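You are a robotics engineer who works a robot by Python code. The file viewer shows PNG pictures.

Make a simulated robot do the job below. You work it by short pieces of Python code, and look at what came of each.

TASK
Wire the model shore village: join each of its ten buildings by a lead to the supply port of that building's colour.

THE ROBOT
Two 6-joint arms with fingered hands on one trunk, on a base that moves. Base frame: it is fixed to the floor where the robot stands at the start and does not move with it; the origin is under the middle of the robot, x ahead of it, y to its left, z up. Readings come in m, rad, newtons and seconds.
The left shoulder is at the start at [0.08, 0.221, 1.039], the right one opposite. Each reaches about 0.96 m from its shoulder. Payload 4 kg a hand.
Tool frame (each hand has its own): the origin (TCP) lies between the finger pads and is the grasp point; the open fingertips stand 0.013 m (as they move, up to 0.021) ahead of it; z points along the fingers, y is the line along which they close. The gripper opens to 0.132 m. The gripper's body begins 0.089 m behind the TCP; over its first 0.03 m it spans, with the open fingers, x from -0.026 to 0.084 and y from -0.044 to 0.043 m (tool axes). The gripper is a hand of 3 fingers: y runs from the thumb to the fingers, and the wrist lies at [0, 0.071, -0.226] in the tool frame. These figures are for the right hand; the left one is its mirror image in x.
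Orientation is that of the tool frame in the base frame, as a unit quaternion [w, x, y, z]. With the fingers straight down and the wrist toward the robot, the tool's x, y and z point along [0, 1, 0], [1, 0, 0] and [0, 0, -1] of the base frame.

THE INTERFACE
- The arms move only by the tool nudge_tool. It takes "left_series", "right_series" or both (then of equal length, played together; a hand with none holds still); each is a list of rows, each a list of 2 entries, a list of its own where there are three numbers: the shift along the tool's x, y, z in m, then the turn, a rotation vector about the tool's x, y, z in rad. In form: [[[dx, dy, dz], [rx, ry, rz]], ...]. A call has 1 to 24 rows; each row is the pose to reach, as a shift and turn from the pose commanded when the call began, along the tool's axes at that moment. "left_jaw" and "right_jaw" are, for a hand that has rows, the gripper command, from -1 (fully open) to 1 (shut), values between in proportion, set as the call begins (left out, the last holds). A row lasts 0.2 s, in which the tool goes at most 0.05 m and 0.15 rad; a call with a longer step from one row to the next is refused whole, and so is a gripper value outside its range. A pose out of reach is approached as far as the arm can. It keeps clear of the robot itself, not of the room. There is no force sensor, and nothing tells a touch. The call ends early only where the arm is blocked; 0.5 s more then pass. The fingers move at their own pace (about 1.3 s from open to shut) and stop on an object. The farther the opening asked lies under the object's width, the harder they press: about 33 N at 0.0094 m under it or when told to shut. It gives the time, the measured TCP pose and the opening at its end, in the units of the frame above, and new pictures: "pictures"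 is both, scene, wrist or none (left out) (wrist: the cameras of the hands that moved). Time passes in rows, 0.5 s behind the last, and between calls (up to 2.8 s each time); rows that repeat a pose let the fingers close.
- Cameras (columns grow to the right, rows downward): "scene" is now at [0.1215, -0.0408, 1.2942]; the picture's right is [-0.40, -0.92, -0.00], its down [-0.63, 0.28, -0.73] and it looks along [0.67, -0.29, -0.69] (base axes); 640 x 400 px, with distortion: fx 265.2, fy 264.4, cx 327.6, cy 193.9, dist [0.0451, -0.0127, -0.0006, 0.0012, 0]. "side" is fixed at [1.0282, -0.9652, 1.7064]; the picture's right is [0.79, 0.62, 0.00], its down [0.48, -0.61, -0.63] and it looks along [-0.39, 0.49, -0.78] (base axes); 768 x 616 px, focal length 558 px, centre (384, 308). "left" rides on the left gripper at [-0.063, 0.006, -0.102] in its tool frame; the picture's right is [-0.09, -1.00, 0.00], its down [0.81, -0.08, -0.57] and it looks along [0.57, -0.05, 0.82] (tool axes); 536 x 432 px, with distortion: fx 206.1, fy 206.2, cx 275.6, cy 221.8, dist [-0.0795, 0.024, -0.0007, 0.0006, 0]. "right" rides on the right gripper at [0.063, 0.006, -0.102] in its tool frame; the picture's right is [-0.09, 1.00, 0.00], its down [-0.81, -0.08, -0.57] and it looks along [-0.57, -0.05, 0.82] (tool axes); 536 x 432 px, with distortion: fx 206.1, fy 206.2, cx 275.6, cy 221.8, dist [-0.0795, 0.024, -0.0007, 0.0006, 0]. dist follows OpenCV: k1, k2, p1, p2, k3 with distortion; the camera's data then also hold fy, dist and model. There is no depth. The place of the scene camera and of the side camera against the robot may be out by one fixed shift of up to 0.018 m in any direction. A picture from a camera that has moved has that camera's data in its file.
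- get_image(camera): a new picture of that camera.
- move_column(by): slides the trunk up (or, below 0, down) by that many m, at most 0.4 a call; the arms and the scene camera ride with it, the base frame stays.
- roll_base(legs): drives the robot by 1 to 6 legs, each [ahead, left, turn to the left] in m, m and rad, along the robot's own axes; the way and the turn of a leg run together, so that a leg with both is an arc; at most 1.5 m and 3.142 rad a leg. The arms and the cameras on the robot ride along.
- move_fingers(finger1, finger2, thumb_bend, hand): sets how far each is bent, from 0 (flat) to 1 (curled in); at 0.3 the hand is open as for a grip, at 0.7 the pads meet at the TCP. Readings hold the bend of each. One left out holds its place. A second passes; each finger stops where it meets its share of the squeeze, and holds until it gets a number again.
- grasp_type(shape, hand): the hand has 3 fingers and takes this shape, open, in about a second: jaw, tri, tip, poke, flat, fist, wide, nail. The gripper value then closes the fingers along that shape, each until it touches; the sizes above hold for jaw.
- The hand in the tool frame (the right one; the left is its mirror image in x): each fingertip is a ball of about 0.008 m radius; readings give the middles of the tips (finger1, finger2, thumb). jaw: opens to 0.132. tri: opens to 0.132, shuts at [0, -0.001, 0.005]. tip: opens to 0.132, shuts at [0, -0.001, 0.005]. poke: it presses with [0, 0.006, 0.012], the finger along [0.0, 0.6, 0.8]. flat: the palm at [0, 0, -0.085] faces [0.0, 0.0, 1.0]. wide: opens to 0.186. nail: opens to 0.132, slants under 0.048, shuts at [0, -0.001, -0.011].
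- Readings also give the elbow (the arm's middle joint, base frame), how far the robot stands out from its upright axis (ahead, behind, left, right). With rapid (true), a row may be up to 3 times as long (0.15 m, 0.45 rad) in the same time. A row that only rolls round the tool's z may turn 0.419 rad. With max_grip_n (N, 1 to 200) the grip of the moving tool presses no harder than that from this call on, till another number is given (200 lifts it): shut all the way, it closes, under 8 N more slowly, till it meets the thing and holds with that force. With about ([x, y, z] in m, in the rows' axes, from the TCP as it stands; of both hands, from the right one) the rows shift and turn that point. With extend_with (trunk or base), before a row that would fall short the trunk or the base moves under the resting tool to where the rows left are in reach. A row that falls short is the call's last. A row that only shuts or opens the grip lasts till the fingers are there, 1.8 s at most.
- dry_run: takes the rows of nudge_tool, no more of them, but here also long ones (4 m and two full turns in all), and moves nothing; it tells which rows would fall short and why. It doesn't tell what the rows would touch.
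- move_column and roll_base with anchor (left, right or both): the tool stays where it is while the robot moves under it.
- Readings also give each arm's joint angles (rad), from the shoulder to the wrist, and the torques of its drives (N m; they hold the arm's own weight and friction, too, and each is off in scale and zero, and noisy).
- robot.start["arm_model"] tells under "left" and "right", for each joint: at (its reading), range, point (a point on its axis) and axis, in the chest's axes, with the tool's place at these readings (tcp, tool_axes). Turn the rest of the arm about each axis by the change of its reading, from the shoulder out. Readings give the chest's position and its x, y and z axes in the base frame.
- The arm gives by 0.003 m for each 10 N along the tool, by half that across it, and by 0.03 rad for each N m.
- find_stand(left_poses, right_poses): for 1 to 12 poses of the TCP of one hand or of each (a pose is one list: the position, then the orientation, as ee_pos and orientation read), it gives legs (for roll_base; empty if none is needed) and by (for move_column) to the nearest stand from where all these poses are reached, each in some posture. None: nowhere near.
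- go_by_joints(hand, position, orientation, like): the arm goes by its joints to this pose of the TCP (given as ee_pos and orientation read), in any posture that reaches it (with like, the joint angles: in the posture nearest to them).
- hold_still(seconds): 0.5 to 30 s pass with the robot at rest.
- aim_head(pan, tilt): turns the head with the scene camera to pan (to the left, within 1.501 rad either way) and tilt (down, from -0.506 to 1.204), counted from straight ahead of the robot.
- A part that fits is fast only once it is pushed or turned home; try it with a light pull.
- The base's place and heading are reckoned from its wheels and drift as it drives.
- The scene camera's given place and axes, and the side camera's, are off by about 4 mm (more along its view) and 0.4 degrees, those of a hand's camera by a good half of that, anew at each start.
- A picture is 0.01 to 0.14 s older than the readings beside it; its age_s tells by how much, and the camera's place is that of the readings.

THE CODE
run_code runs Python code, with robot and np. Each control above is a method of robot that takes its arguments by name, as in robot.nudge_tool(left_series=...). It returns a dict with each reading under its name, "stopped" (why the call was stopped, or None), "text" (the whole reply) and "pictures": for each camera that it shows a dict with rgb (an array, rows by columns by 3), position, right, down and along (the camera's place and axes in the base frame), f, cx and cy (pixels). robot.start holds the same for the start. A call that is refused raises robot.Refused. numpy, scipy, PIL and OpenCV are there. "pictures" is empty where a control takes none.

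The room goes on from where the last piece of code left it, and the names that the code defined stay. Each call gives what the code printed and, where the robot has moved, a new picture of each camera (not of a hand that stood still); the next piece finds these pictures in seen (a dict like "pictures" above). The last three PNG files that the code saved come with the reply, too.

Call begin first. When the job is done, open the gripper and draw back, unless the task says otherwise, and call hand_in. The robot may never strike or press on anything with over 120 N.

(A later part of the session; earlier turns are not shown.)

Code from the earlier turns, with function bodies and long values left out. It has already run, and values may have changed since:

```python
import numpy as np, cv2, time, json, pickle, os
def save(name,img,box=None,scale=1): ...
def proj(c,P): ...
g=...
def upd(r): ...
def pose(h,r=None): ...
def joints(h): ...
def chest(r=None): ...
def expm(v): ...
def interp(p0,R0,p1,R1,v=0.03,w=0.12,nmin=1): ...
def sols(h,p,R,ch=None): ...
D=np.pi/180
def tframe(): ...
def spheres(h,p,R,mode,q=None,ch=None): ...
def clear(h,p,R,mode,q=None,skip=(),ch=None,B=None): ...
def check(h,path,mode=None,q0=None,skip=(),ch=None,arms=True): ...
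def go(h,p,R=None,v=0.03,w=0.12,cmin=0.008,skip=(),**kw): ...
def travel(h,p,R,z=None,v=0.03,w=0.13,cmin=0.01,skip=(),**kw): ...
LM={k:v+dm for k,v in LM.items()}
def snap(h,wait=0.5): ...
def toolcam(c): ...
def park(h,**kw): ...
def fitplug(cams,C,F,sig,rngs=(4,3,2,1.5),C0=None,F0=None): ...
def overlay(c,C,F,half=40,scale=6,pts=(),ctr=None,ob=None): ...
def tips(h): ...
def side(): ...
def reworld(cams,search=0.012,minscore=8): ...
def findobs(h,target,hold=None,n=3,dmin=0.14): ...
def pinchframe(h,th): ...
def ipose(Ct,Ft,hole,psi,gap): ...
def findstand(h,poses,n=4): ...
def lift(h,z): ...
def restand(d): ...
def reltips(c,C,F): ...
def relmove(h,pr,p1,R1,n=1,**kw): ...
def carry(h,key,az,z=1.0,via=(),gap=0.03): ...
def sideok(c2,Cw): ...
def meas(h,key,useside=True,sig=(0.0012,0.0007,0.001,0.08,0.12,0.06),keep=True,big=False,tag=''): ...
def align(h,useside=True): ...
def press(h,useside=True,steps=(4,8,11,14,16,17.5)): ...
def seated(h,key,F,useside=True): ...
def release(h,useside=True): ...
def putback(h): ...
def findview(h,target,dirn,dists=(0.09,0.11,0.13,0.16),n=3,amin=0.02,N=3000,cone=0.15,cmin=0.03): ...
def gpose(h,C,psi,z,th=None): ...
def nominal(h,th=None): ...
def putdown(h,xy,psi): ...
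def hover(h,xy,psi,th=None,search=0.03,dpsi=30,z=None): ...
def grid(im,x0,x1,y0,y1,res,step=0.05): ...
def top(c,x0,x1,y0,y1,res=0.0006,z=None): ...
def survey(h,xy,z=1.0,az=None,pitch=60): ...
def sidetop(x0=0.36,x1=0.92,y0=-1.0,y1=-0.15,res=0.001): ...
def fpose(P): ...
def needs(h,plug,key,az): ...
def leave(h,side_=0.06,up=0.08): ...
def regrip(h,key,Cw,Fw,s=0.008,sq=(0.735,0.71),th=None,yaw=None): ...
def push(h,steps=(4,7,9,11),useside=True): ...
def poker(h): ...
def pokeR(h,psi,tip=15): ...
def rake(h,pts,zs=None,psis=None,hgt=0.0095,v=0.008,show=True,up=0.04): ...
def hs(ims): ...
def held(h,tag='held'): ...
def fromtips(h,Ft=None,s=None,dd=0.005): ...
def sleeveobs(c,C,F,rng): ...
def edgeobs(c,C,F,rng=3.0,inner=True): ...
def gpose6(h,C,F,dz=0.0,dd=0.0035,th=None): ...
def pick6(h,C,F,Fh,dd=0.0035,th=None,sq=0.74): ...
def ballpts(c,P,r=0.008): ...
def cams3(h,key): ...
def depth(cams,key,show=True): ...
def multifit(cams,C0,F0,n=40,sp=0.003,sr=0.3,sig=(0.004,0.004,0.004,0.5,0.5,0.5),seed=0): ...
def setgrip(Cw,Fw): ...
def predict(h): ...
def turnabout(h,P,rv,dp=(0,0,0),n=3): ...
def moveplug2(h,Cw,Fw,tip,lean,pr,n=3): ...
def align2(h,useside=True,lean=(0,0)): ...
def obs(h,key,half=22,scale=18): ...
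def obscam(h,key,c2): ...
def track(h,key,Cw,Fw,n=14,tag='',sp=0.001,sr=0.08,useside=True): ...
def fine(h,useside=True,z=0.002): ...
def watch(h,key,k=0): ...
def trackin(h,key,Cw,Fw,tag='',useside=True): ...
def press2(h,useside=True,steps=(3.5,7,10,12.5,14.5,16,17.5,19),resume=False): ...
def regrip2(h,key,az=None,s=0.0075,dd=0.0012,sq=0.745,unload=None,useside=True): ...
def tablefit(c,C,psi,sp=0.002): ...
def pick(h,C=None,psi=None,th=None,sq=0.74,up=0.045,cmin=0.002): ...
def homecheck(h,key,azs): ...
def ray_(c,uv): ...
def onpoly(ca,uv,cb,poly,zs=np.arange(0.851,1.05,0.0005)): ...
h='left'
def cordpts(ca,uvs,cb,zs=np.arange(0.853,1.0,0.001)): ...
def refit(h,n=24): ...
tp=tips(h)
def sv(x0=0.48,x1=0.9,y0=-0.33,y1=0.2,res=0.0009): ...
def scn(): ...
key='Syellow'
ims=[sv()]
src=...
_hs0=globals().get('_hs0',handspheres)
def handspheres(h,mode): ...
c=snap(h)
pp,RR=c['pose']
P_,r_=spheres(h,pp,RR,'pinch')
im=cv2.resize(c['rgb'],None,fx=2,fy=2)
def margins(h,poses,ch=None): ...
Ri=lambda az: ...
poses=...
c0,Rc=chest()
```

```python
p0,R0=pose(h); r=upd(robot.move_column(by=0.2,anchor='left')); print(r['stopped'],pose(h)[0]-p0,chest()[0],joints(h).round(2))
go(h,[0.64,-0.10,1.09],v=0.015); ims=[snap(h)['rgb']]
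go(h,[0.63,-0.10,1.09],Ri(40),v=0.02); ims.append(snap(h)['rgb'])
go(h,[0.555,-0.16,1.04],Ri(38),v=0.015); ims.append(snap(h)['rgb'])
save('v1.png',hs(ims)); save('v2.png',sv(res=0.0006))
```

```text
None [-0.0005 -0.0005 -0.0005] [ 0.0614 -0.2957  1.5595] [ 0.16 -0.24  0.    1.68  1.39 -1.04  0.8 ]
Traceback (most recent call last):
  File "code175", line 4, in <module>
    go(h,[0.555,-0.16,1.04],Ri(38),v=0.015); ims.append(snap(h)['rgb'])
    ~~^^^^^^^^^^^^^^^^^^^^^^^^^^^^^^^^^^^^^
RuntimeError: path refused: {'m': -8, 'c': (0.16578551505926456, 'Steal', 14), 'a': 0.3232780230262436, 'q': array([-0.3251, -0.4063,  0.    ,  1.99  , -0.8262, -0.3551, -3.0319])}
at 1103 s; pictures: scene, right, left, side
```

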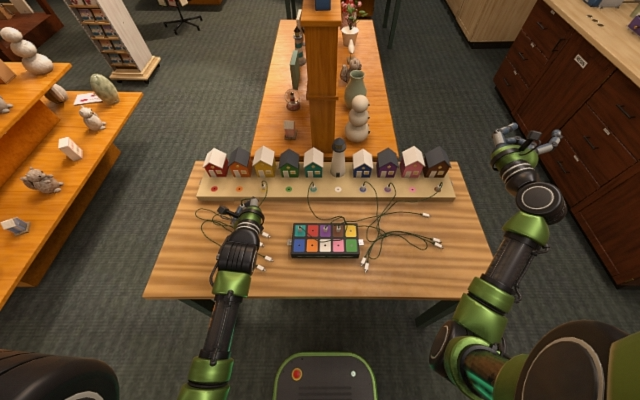

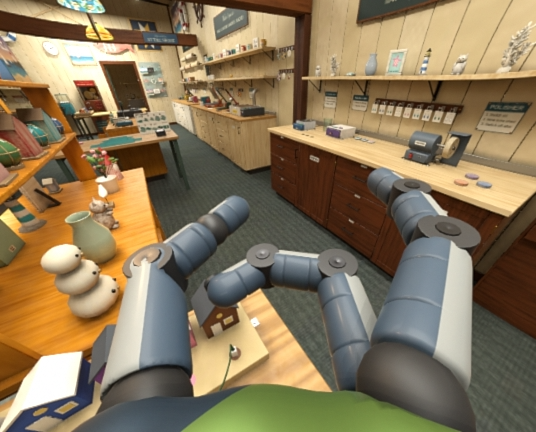

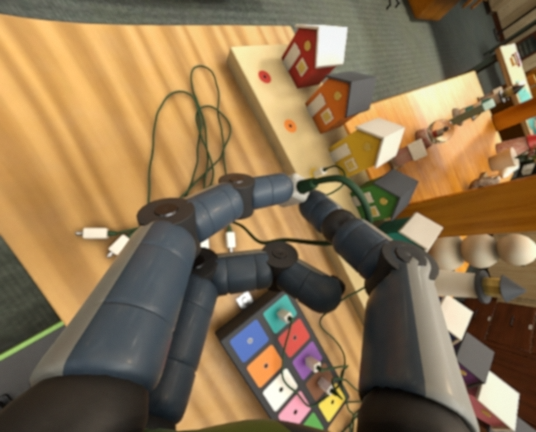

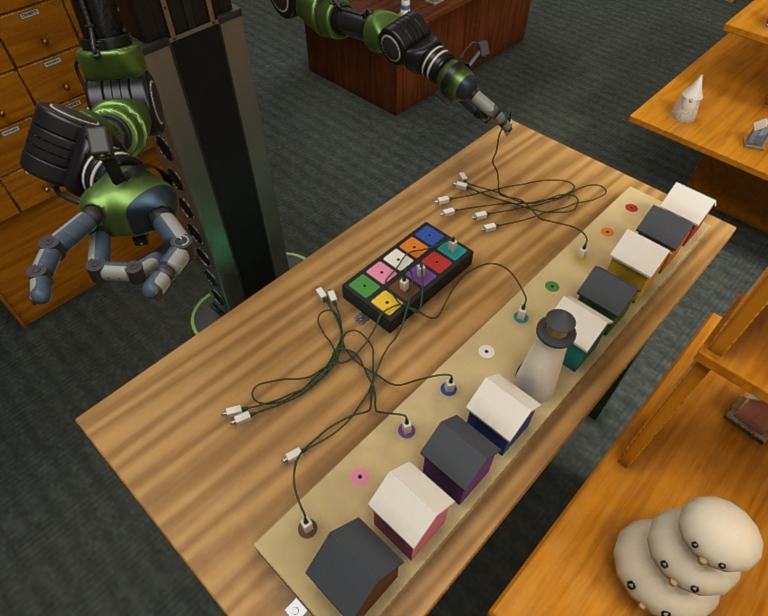

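```python
print(joints(h).round(2))
def trial(h,wps,v=0.015):
    p0,R0=pose(h); path=[]
    for p,R in wps: path+=interp(p0,R0,np.array(p,float),R,v,0.1); p0,R0=np.array(p,float),R
    k=check(h,path); return path,k
for a1,a2,a3 in ((30,20,15),(25,15,10),(20,10,10),(15,10,5)):
    pe=ipose(g.Ct,g.Ft,LM[key],a3*D,0.06)
    path,k=trial(h,[([0.56,-0.13,1.05],Ri(a1)),([0.555,-0.25,1.01],Ri(a2)),([0.58,-0.40,0.99],Ri(a3)),pe,ipose(g.Ct,g.Ft,LM[key],a3*D,0.0)]); print(a1,a2,a3,k)
```

```text
[-0.1  -0.3   0.    2.02 -0.17 -0.39  2.57]
30 20 15 {'m': -8, 'c': (0.10796959515707316, 'Steal', 14), 'a': 0.2837430971965641, 'q': array([-0.5097, -0.3804,  0.    ,  1.8474, -0.7932, -0.1744, -3.0732])}
25 15 10 {'m': -8, 'c': (0.08696255358605226, 'Spurple', 14), 'a': 0.24810846550595733, 'q': array([-0.6282, -0.2451,  0.    ,  1.7113, -0.7283, -0.1627, -3.1409])}
20 10 10 {'m': -8, 'c': (0.07742135152710822, 'Sbrown', 14), 'a': 0.2280404401131681, 'q': array([-0.6876, -0.1647,  0.    ,  1.6241, -0.8377, -0.1717, -3.0279])}
15 10 5 {'m': -8, 'c': (0.051030343043231854, 'Sbrown', 1), 'a': 0.2147769473472091, 'q': array([-0.6994,  0.0409,  0.    ,  1.3514,  2.2885,  0.0714,  0.1181])}
at 1103 s; pictures: none, as the robot has not moved
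```

```python
c0,Rc=chest()
print(robot.start['arm_model']['left']['joints'] if 'joints' in robot.start['arm_model']['left'] else [ (k,v) for k,v in robot.start['arm_model']['left'].items()][:1])
for d in ([0,0,0],[0,0,-0.1],[0,0,-0.2],[0,-0.15,-0.1],[0,-0.15,-0.2],[0,-0.3,-0.1],[0,-0.3,-0.2]):
    ch=(c0+Rc@np.array(d),Rc)
    for az in (5,15):
        p,R=ipose(g.Ct,g.Ft,LM[key],az*D,0.0); print(d,az,[(round(m,2),q[[0,1,3,4,5,6]].round(2).tolist()) for m,q in sols(h,p,R,ch) if q[5]<0])
```

```text
[('at', [0.31032, 0.66148, 0.0, 0.81228, -0.2152, -1.64724, -0.24958])]
[0, 0, 0] 5 [(0.05, [-0.7, 0.11, 1.08, -2.81, -0.17, -1.06])]
[0, 0, 0] 15 [(0.82, [-0.79, 0.17, 1.0, -2.04, -0.35, -1.75])]
[0, 0, -0.1] 5 [(0.29, [-0.7, 0.02, 1.5, -0.31, -0.18, 2.71])]
[0, 0, -0.1] 15 [(0.24, [-0.79, 0.07, 1.44, -1.08, -0.35, -2.77])]
[0, 0, -0.2] 5 [(0.49, [-0.7, 0.01, 1.8, -0.12, -0.47, 2.52])]
[0, 0, -0.2] 15 [(-0.01, [-0.79, 0.06, 1.74, -0.62, -0.55, 3.01])]
[0, -0.15, -0.1] 5 [(0.86, [-0.32, -0.18, 1.7, 1.06, -0.37, 1.29])]
[0, -0.15, -0.1] 15 [(0.76, [-0.44, -0.17, 1.69, 0.15, -0.18, 2.24])]
[0, -0.15, -0.2] 5 [(0.57, [-0.32, -0.19, 2.0, 0.62, -0.57, 1.78])]
[0, -0.15, -0.2] 15 [(0.58, [-0.44, -0.17, 1.99, 0.06, -0.47, 2.34])]
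[0, -0.3, -0.1] 5 [(0.84, [0.18, -0.21, 1.73, 1.31, -0.83, 0.96])]
[0, -0.3, -0.1] 15 [(0.81, [0.05, -0.25, 1.76, 1.23, -0.54, 1.09])]
[0, -0.3, -0.2] 5 [(0.54, [0.18, -0.22, 2.02, 1.09, -0.94, 1.31])]
[0, -0.3, -0.2] 15 [(0.51, [0.05, -0.26, 2.06, 0.87, -0.69, 1.53])]
at 1103 s; pictures: none, as the robot has not moved
```

```python
def trial2(h,p0,R0,q0,wps,ch,v=0.015):
    path=[]
    for p,R in wps: path+=interp(p0,R0,np.array(p,float),R,v,0.1); p0,R0=np.array(p,float),R
    return check(h,path,q0=q0,ch=ch)
A=(np.array([0.565,-0.12,1.06]),Ri(27)); path,k=trial(h,[A]); print(k)
q=k['q']
for dz in (-0.05,-0.1,-0.15,-0.2):
    so=sols(h,*A,(c0+[0,0,dz],Rc)); m,q=min(so,key=lambda s:np.abs(s[1]-q).sum()); print(dz,round(m,2),q.round(2))
pe=ipose(g.Ct,g.Ft,LM[key],5*D,0.06)
print(trial2(h,*A,q,[([0.55,-0.22,1.01],Ri(20)),([0.56,-0.32,0.995],Ri(12)),(pe[0]+[-0.035,0,0],Ri(5)),pe,ipose(g.Ct,g.Ft,LM[key],5*D,0.0)],(c0+[0,0,-0.2],Rc)))
```

```text
{'m': 0.503, 'c': (0.1809, 'Steal', 14), 'a': 0.334, 'q': array([-0.043 , -0.4879,  0.    ,  2.0631,  0.7464, -0.3149,  1.6256])}
-0.05 0.35 [-0.04 -0.49  0.    2.21  0.53 -0.43  1.86]
-0.1 0.22 [-0.04 -0.48  0.    2.35  0.4  -0.57  2.  ]
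-0.15 0.09 [-0.04 -0.43  0.    2.47  0.32 -0.73  2.1 ]
-0.2 -0.02 [-0.04 -0.35  0.    2.58  0.27 -0.91  2.18]
{'m': -0.004, 'c': (0.0095, 'Sbrown', 2), 'a': 0.192, 'q': array([-0.6997,  0.0104,  0.    ,  1.7973, -0.1206, -0.4654,  2.5158])}
at 1103 s; pictures: none, as the robot has not moved
```

```python
go(h,*A,v=0.015); r=upd(robot.move_column(by=-0.1,anchor='left')); ims=[snap(h)['rgb']]
go(h,[0.555,-0.22,1.005],Ri(20),v=0.015); ims.append(snap(h)['rgb'])
go(h,[0.565,-0.30,0.995],Ri(12),v=0.015); r=upd(robot.move_column(by=-0.1,anchor='left')); print(r['stopped'],joints(h).round(2),chest()[0]); ims.append(snap(h)['rgb'])
save('v1.png',hs(ims)); save('v2.png',sv(y0=-0.5,res=0.0006))
```

```text
None [-0.53 -0.28  0.    2.32 -0.02 -0.69  2.42] [ 0.0611 -0.2959  1.3613]
at 1115 s; pictures: scene, right, left, side, v1.png, v2.png
```

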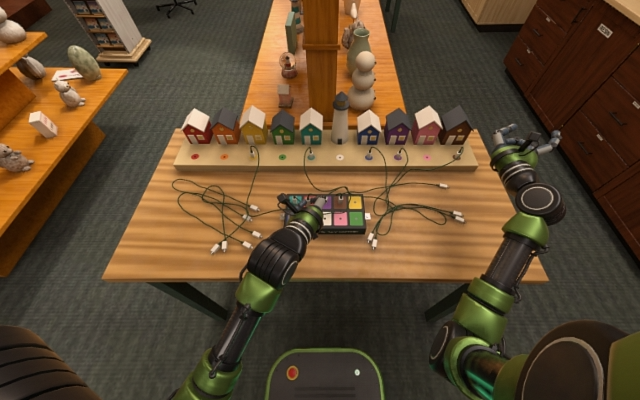

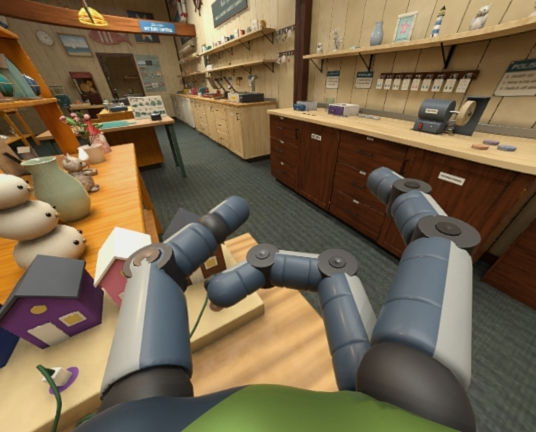

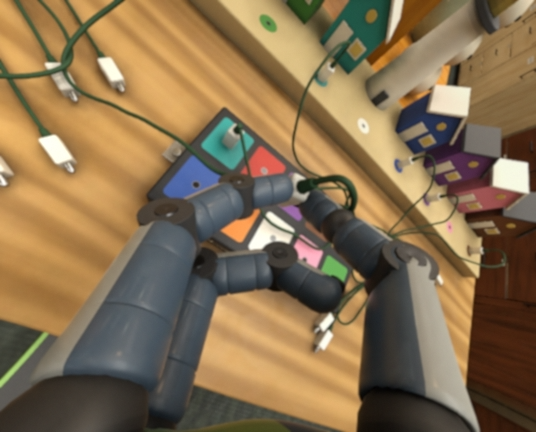

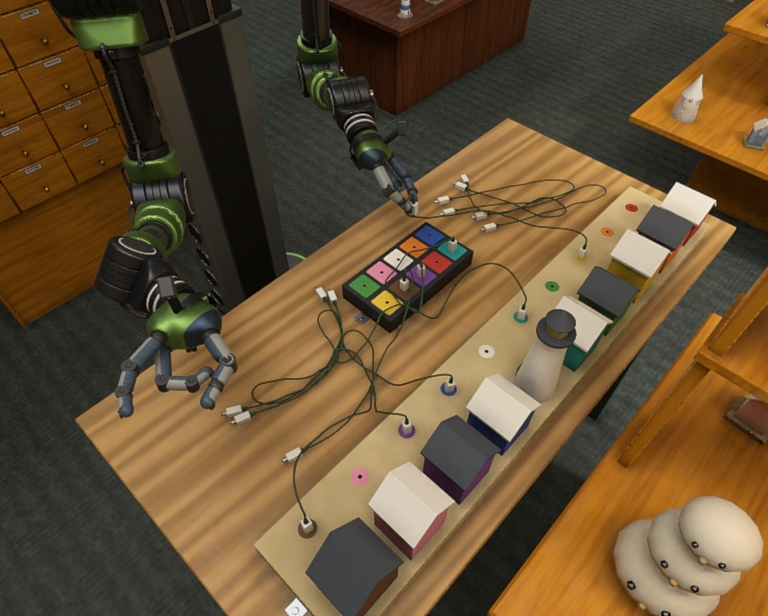

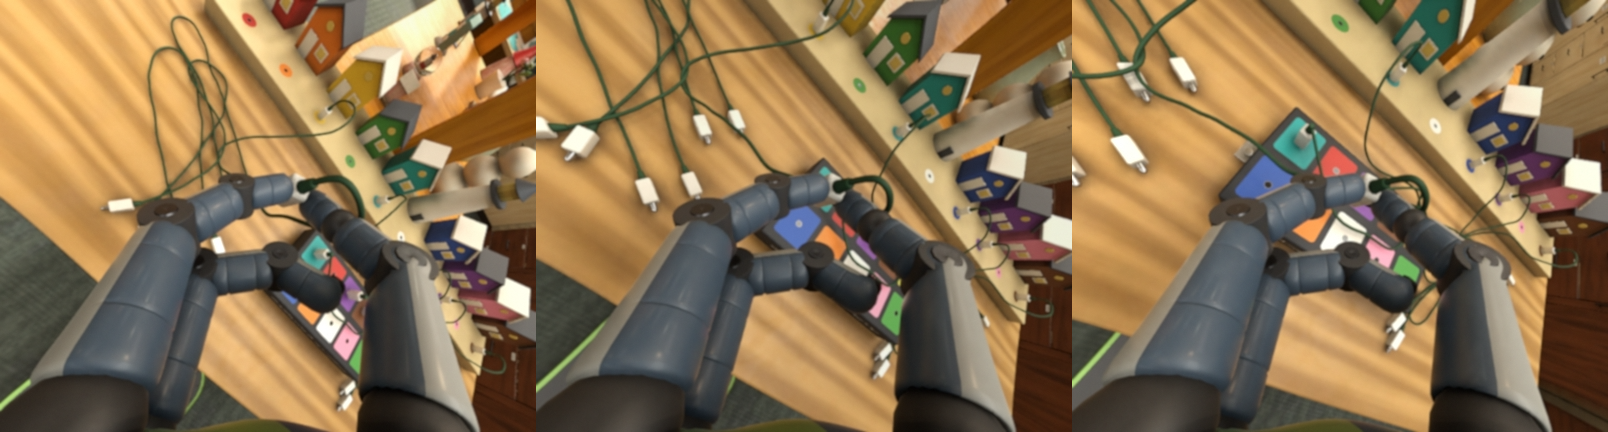

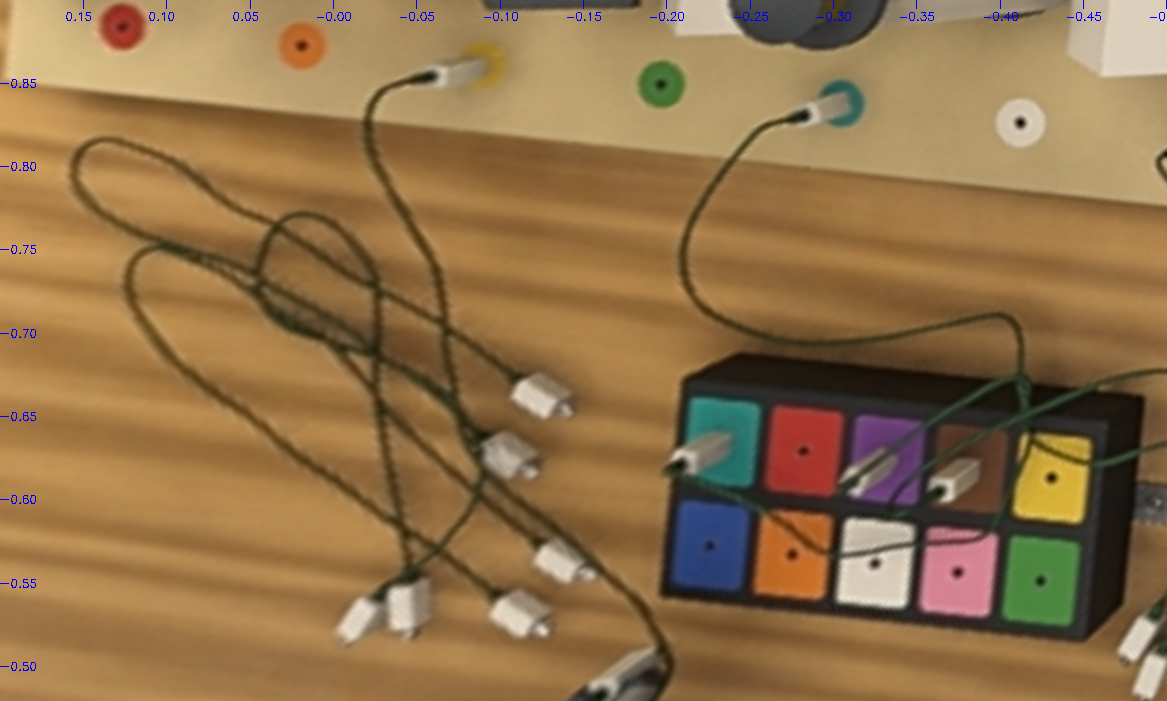

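```python
go(h,[0.66,-0.33,1.0],Ri(5),v=0.012); go(h,[0.685,-0.42,0.975],Ri(5),v=0.01); ims=[sv(y0=-0.55)]
pe=ipose(g.Ct,g.Ft,LM[key],5*D,0.035); go(h,pe[0]+[0.025,0,0],pe[1],v=0.008,cmin=0.004); go(h,*pe,v=0.008,cmin=0.004); ims.append(sv(y0=-0.55)); g.key=key; g.az=5*D
save('v1.png',hs(ims)); save('p.png',refit(h)); tp=tips(h); print(1000*np.linalg.norm(tp[0]-tp[2]))
```

```text
refit [17.7, 16.6, 16.4, 16.4, 16.3] [2.8 0.1 0.7] [ 3.6 -4.4  1. ] tips [[-9.0, 12.3, -5.8], [-9.4, -12.8, -4.2]]
25.205753311496167
at 1123 s; pictures: scene, left, side, v1.png, p.png
```

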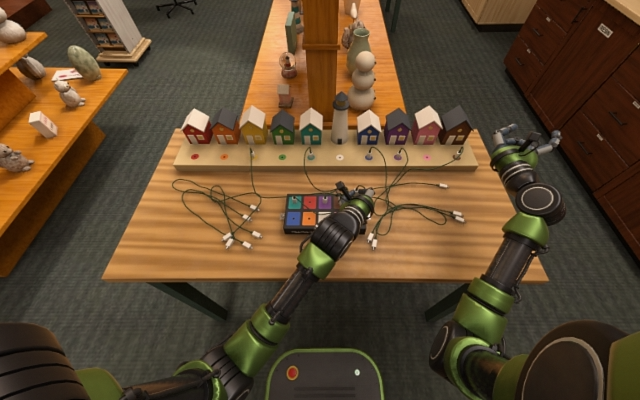

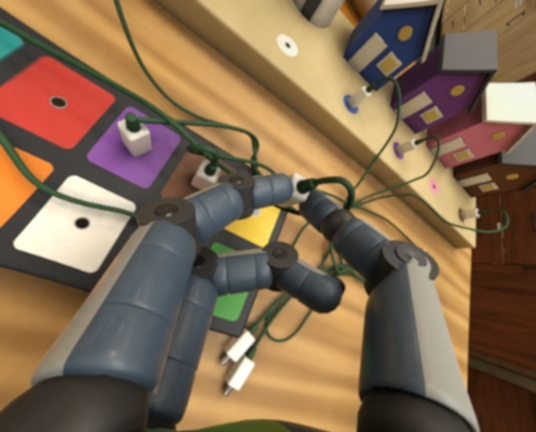

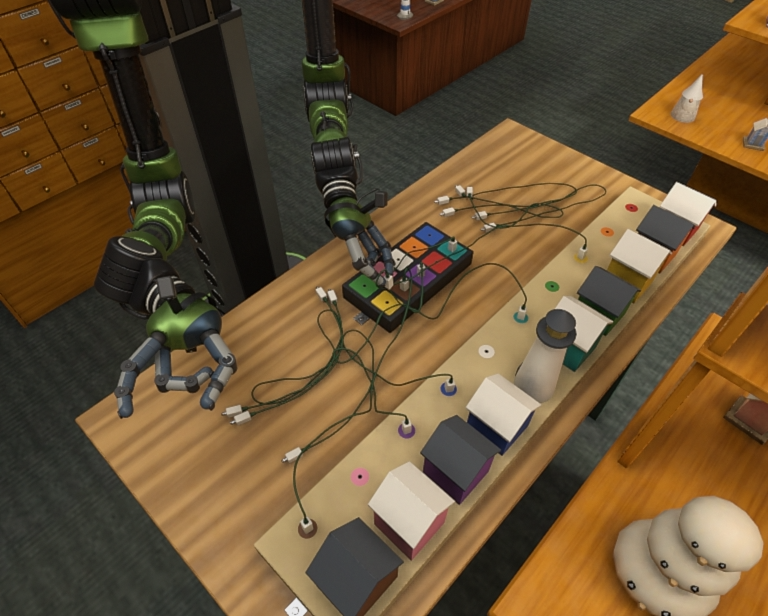

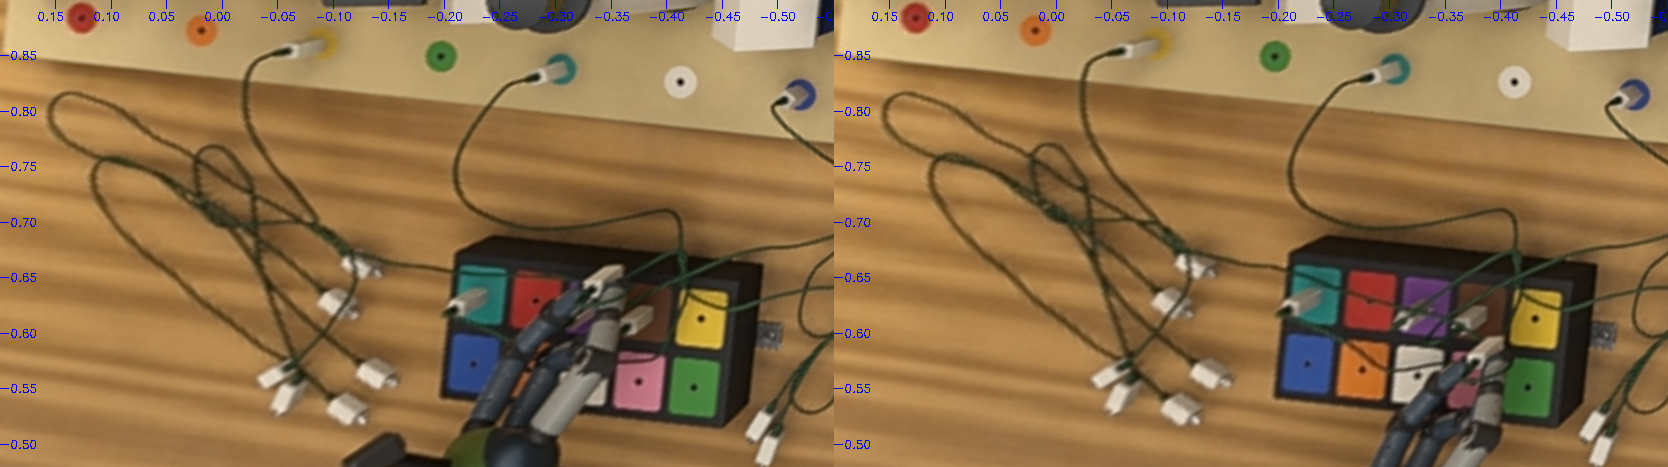

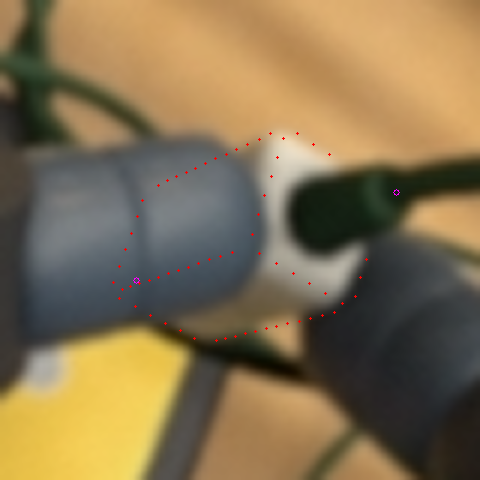

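```python
o=findobs('right',LM[key],n=8)
for x in o: print(round(x[0],2),x[1].round(3),x[3])
watch(h,key)
c=snap(h); pp,RR=c['pose']; Cw,Fw=pp+RR@g.Ct,RR@g.Ft; co=snap('right')
save('v1.png',hs([overlay(co,Cw,Fw,70,6),overlay(side(),Cw,Fw,35,12)]))
```

```text
4.82 [ 0.592 -0.562  0.899] {'daz': 95, 'el': 25, 'dist': 0.21, 'fam': 'i', 't': 10, 'dy': -30, 'm': 0.37, 'a': 0.082, 'cl': (0.027117636166453407, 'table', 27)}
4.91 [ 0.541 -0.545  0.896] {'daz': 80, 'el': 32, 'dist': 0.21, 'fam': 'i', 't': 30, 'dy': -30, 'm': 0.52, 'a': 0.069, 'cl': (0.02769822172708977, 'supply', 17)}
4.98 [ 0.574 -0.541  0.921] {'daz': 80, 'el': 32, 'dist': 0.21, 'fam': 'i', 't': 10, 'dy': -30, 'm': 0.67, 'a': 0.051, 'cl': (0.029663751157058913, 'supply', 18)}
5.06 [ 0.568 -0.565  0.896] {'daz': 95, 'el': 32, 'dist': 0.21, 'fam': 'i', 't': 30, 'dy': -30, 'm': 0.26, 'a': 0.087, 'cl': (0.03410291608485772, 'table', 14)}
5.15 [ 0.599 -0.553  0.921] {'daz': 95, 'el': 32, 'dist': 0.21, 'fam': 'i', 't': 10, 'dy': -30, 'm': 0.39, 'a': 0.058, 'cl': (0.04284848773204364, 'supply', 18)}
5.25 [ 0.621 -0.568  0.899] {'daz': 110, 'el': 25, 'dist': 0.21, 'fam': 'i', 't': 10, 'dy': -30, 'm': 0.11, 'a': 0.084, 'cl': (0.027117636166453407, 'table', 27)}
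5.29 [ 0.616 -0.54   0.9  ] {'daz': 110, 'el': 40, 'dist': 0.18, 'fam': 'i', 't': 30, 'dy': -30, 'm': 0.11, 'a': 0.062, 'cl': (0.030573437877413373, 'supply', 16)}
5.3 [ 0.555 -0.535  0.919] {'daz': 80, 'el': 40, 'dist': 0.21, 'fam': 'i', 't': 30, 'dy': -30, 'm': 0.47, 'a': 0.052, 'cl': (0.03310594810225878, 'supply', 17)}
watch {'daz': 95, 'el': 25, 'dist': 0.21, 'fam': 'i', 't': 10, 'dy': -30, 'm': 0.37, 'a': 0.082, 'cl': (0.027117636166453407, 'table', 27)}
at 1128 s; pictures: scene, right, side, v1.png
```

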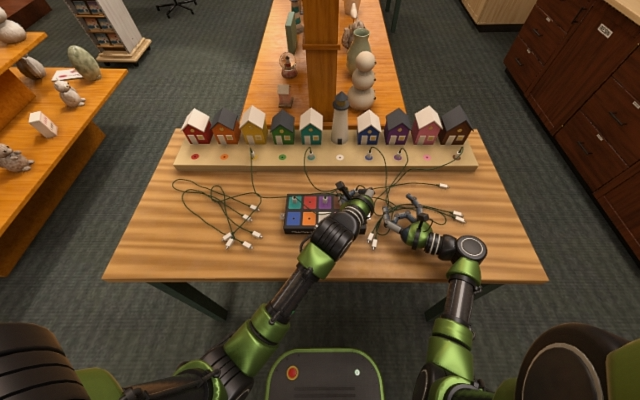

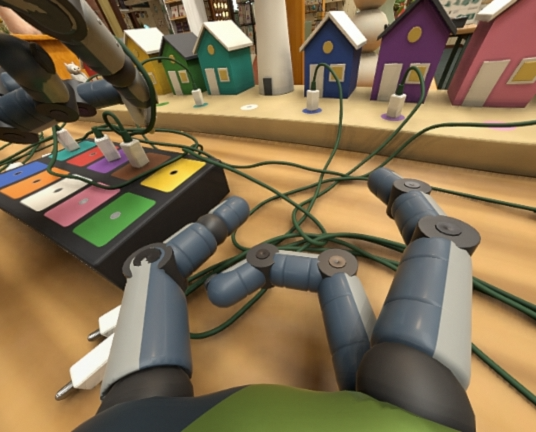

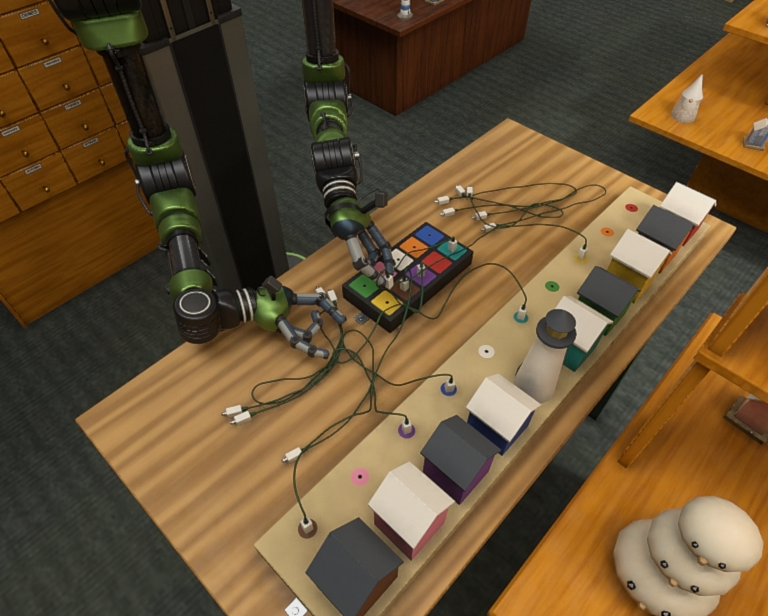

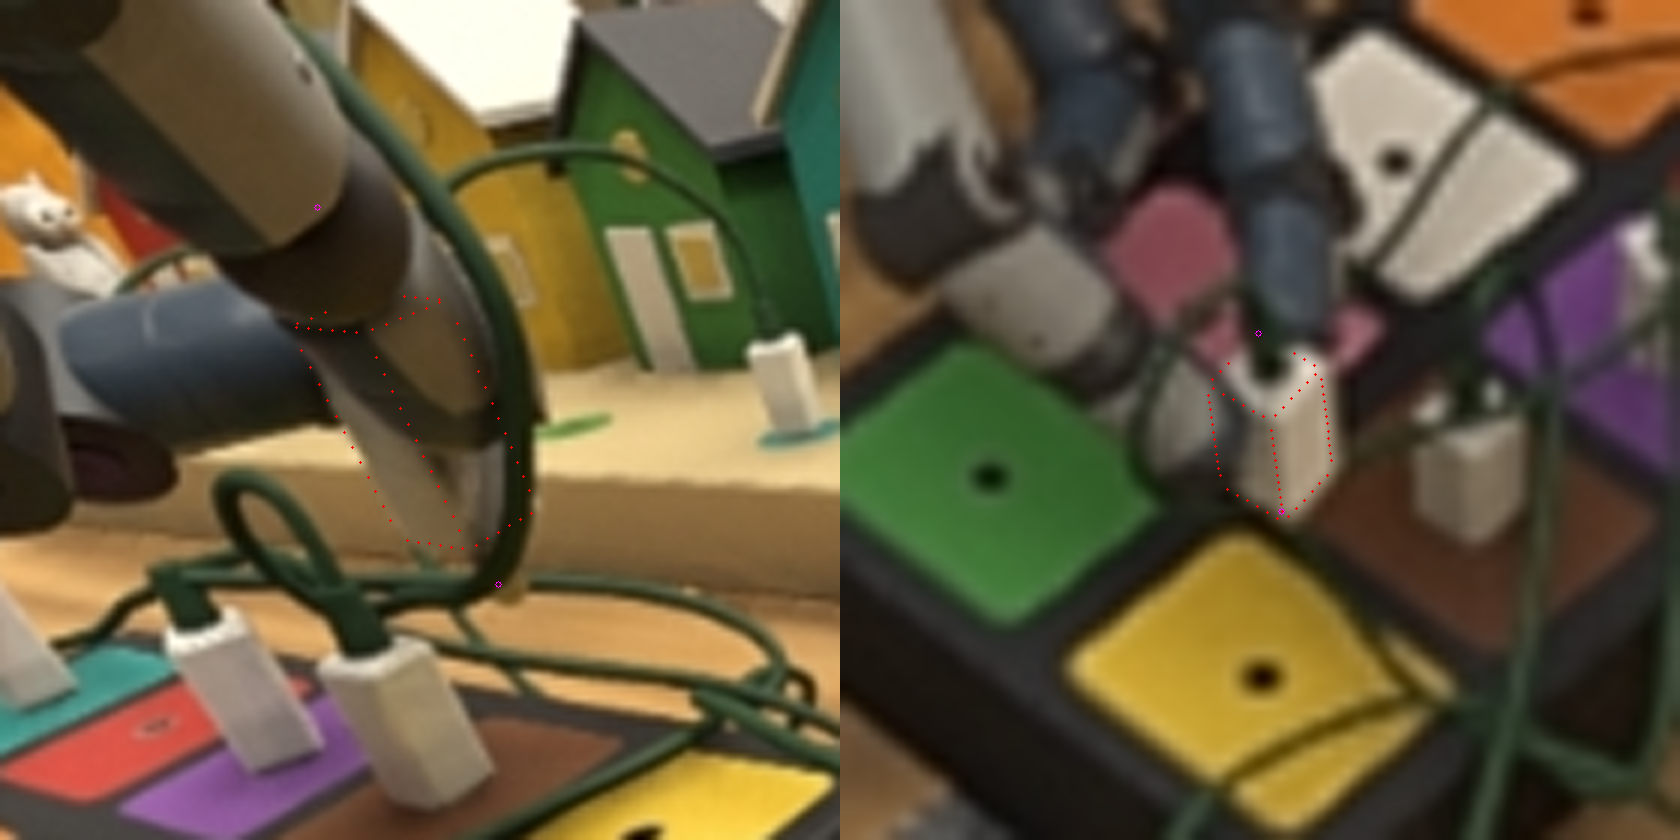

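```python
c0,Rc=chest()
for d in ([0,-0.2,0],[0,-0.3,0],[0,-0.3,0.1],[0,-0.4,0],[0,-0.4,0.1]):
    ch=(c0+Rc@np.array(d),Rc); out=[]
    for az in (5,25,35,45,55):
        p,R=ipose(g.Ct,g.Ft,LM[key],az*D,0.0); out.append((az,[(round(m,2),q[[4,5,6]].round(1).tolist()) for m,q in sols(h,p,R,ch) if q[5]<0]))
    print(d,out)
for az in (25,35,45,55):
    p,R=ipose(g.Ct,g.Ft,LM[key],az*D,-0.0092); print(az,clear(h,p,R,'pinch',skip=(key,)),clear(h,p,R,'pinch',skip=(key,'supply')))
```

```text
[0, -0.2, 0] [(5, [(0.54, [0.7, -0.5, 1.8])]), (25, [(-0.03, [-0.5, -0.5, 3.0])]), (35, [(0.1, [-0.9, -0.7, -2.9])]), (45, [(0.29, [-1.1, -0.9, -2.7])]), (55, [(0.4, [-1.2, -1.1, -2.6])])]
[0, -0.3, 0] [(5, [(0.53, [1.0, -0.8, 1.5])]), (25, [(0.51, [0.2, -0.4, 2.3])]), (35, [(0.01, [-0.5, -0.5, 3.0])]), (45, [(0.09, [-0.9, -0.7, -2.9])]), (55, [(0.28, [-1.1, -0.9, -2.7])])]
[0, -0.3, 0.1] [(5, [(0.83, [1.3, -0.7, 1.1])]), (25, [(0.81, [0.5, -0.1, 2.0])]), (35, [(0.27, [-1.0, -0.3, -2.7])]), (45, [(0.55, [-1.3, -0.5, -2.5])]), (55, [(0.65, [-1.3, -0.8, -2.3])])]
[0, -0.4, 0] [(5, [(0.6, [1.2, -1.1, 1.3])]), (25, [(0.52, [0.8, -0.6, 1.7])]), (35, [(0.52, [0.3, -0.4, 2.2])]), (45, [(0.09, [-0.4, -0.5, 2.9])]), (55, [(0.04, [-0.8, -0.6, -3.0])])]
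[0, -0.4, 0.1] [(5, [(0.9, [1.4, -1.0, 1.0])]), (25, [(0.82, [1.2, -0.4, 1.2])]), (35, [(0.82, [0.7, -0.2, 1.8])]), (45, [(0.17, [-0.9, -0.2, -2.8])]), (55, [(0.52, [-1.2, -0.5, -2.5])])]
25 (0.0071126560980727775, 'supply', 11) (0.022961451988486377, 'Sbrown', 1)
35 (0.0071126560980727775, 'supply', 11) (0.026793894596392274, 'Sbrown', 0)
45 (0.0071126560980727775, 'supply', 11) (0.029125122048588234, 'Sbrown', 0)
55 (0.0073329724946178815, 'supply', 11) (0.031499459692814646, 'Sbrown', 0)
at 1128 s; pictures: none, as the robot has not moved
```

```python
g.useobs=False; g.tight=False
go('right',pose('right')[0]+[-0.02,-0.02,0.09],v=0.02); park('right'); g.tight=True
p,R=pose(h); go(h,p+[-0.02,0.01,0.03],v=0.01); p0,R0=pose(h)
r=upd(robot.roll_base(legs=[[0.0,-0.4,0.0]],anchor='left')); upd(robot.hold_still(seconds=1.0)); print(r['stopped'],pose(h)[0]-p0,joints(h).round(2))
o,Rt=tframe(); print('stand',Rt.T@(chest()[0]-o))
c=snap(h); reworld([c],0.012); reworld([c],0.004)
```

```text
None [ 0.0007 -0.012  -0.0001] [ 0.55 -0.13  0.    2.13  1.2  -1.34  1.34]
stand [-0.7769 -0.4093  1.3612]
reworld 5 [ 2.3 -3.2 -0.6] res mm 0.3 0.1
reworld 5 [-0.  -0.  -0.2] res mm 0.3 0.1
at 1144 s; pictures: scene, right, left, side
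```

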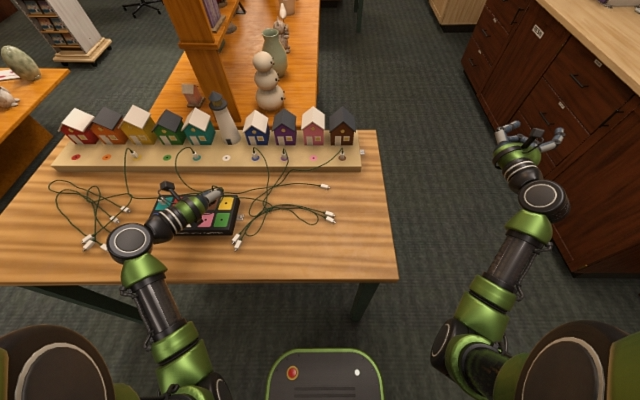

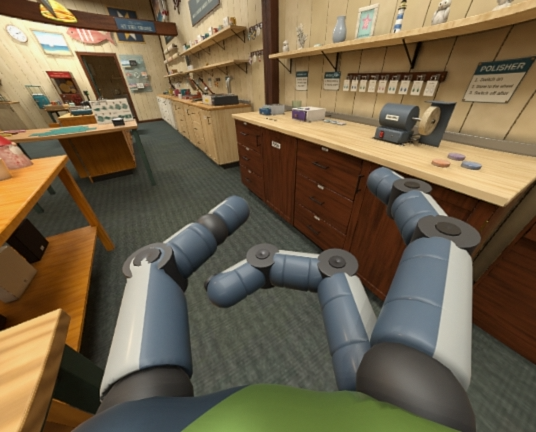

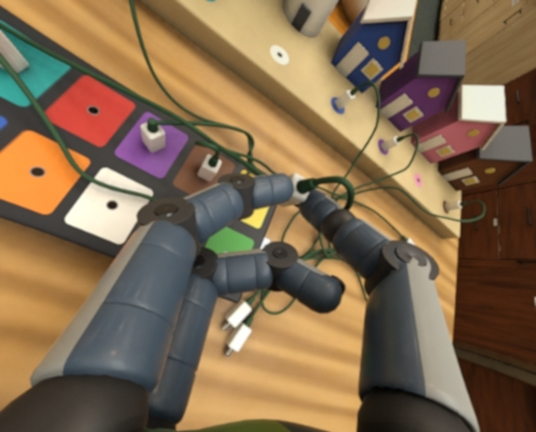

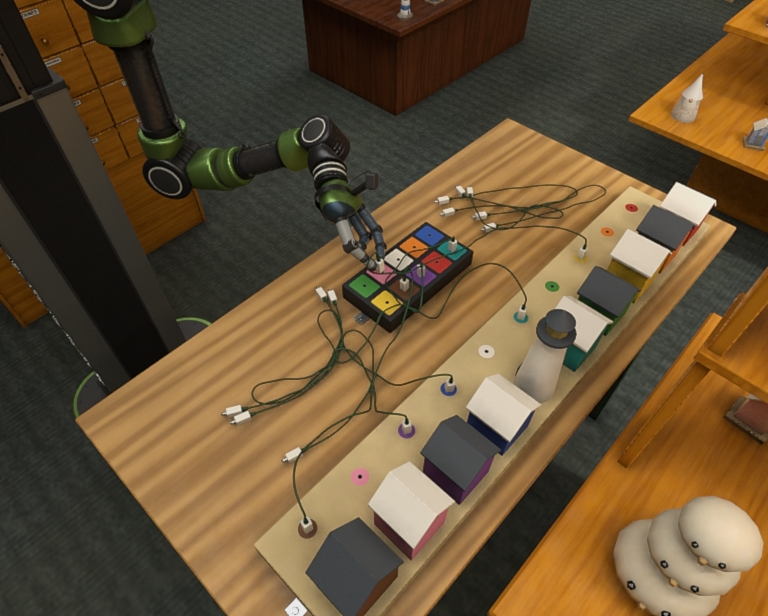

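```python
H=LM[key]; homecheck(h,key,(35,40,44))
pe=ipose(g.Ct,g.Ft,H,42*D,0.065); go(h,pe[0]+[-0.035,0,0],pe[1],v=0.01,w=0.1)
pe=ipose(g.Ct,g.Ft,H,42*D,0.03); go(h,pe[0]+[-0.02,0,0],pe[1],v=0.008,cmin=0.004); go(h,*pe,v=0.008,cmin=0.004); g.az=42*D; g.key=key
c=snap(h); pp,RR=c['pose']; Cw,Fw=pp+RR@g.Ct,RR@g.Ft
save('v1.png',hs([overlay(c,Cw,Fw,70,6),overlay(side(),Cw,Fw,35,12)]))
```

```text
35 [0.55] (0.0071126560980727775, 'supply', 11) (0.026804391424093924, 'Sbrown', 0)
40 [0.46] (0.0071126560980727775, 'supply', 11) (0.027959736835657764, 'Sbrown', 0)
44 [0.18] (0.0071126560980727775, 'supply', 11) (0.028899593829691643, 'Sbrown', 0)
at 1149 s; pictures: scene, left, side, v1.png
```

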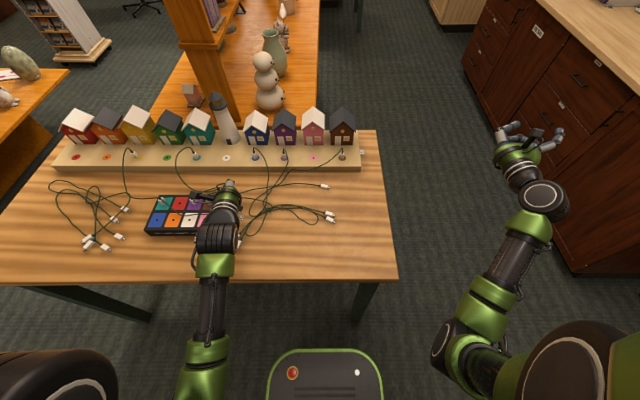

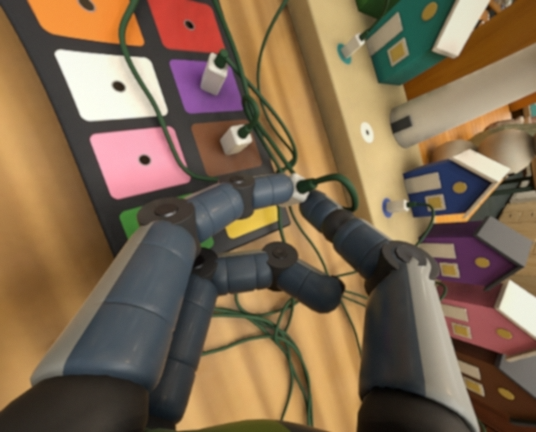

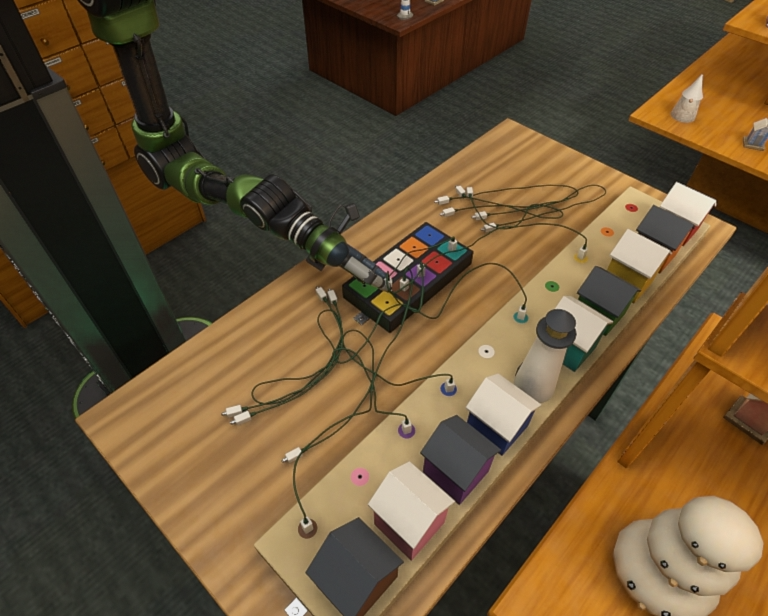

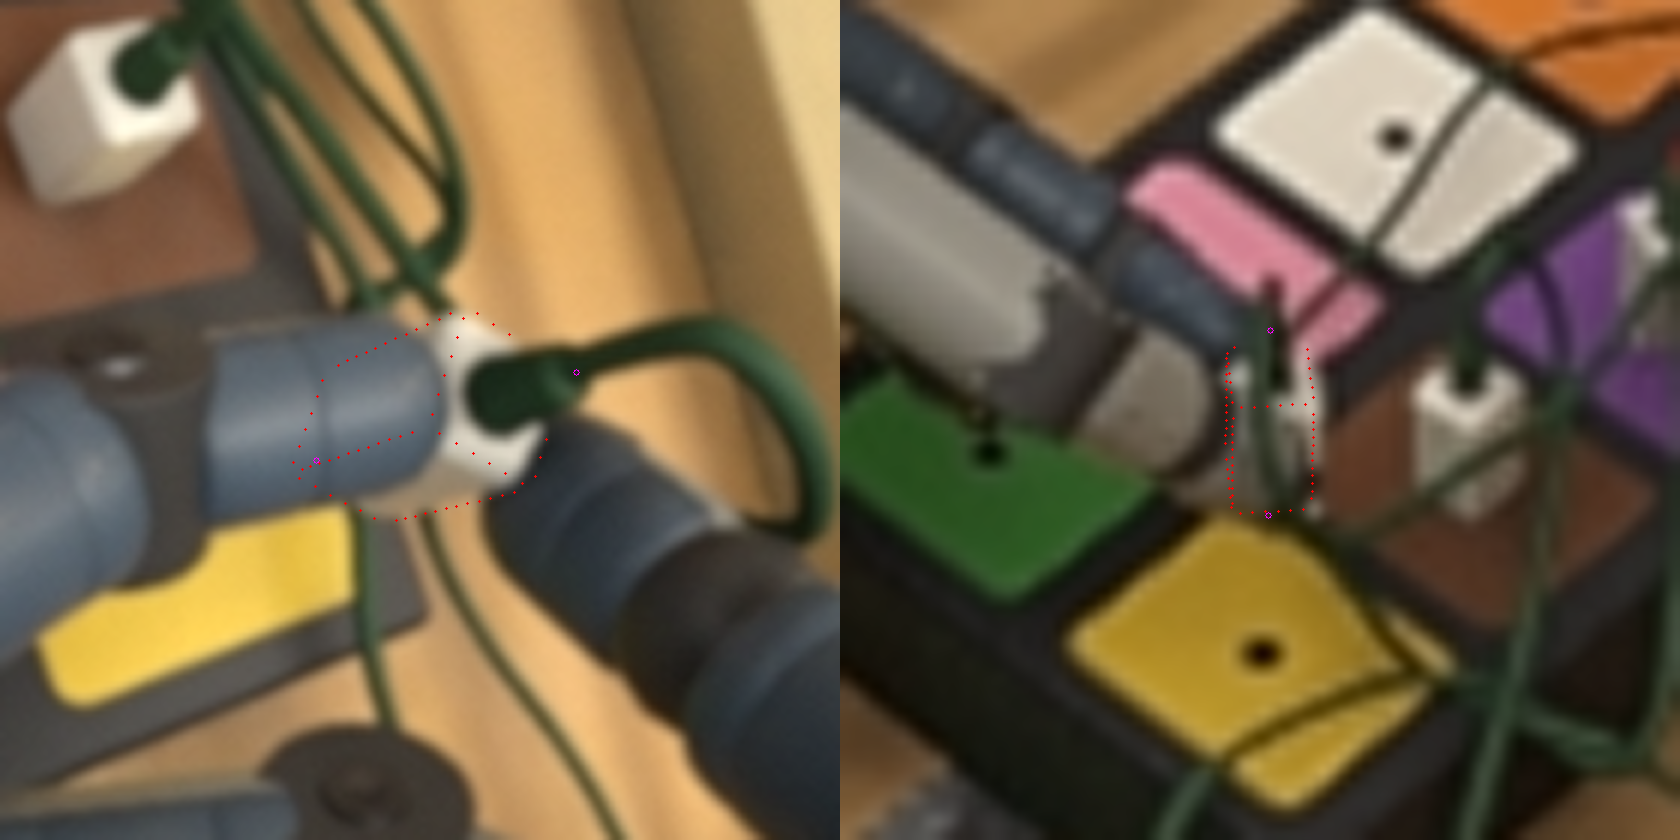

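```python
watch(h,key); align2(h)
```

```text
watch {'daz': 80, 'el': 25, 'dist': 0.21, 'fam': 'i', 't': 10, 'dy': -30, 'm': 0.9, 'a': 0.072, 'cl': (0.027117636166453407, 'table', 27)}
 reg 120 [ 0.2  0.6 -0.3] own [ 1.2  0.6 30. ] [-2.2  0.2] rms 0.97 d [ 0.8 -0.   0.1] [-8.  1.  2.] tq [7.8 9.6]
 sc 51 [22, 15, 26, 9] n7 tip [ 0.7 -1.1 12.2] lean [ 1.8 -0.7] tips [[-9.4, 13.4, -4.1], [-9.6, -11.7, -6.4]] hz 43.6 gap 25.2 tq [7.4 9.4]
 sc 48 [21, 14, 29, 8] n10 tip [ 0.4 -0.2  4.6] lean [0.6 1.3] tips [[-9.3, 13.2, -4.4], [-9.8, -11.9, -6.1]] hz 36.0 gap 25.2 tq [7.7 9.7]
 sc 52 [21, 14, 29, 9] n13 tip [0.2 0.3 2.4] lean [0.2 1. ] tips [[-9.5, 13.3, -4.6], [-10.1, -11.9, -6.1]] hz 34.2 gap 25.2 tq [7.9 9.5]
clear at home (0.007461858222432959, 'supply', 11)
at 1162 s; pictures: scene, right, left, side, m.png
```

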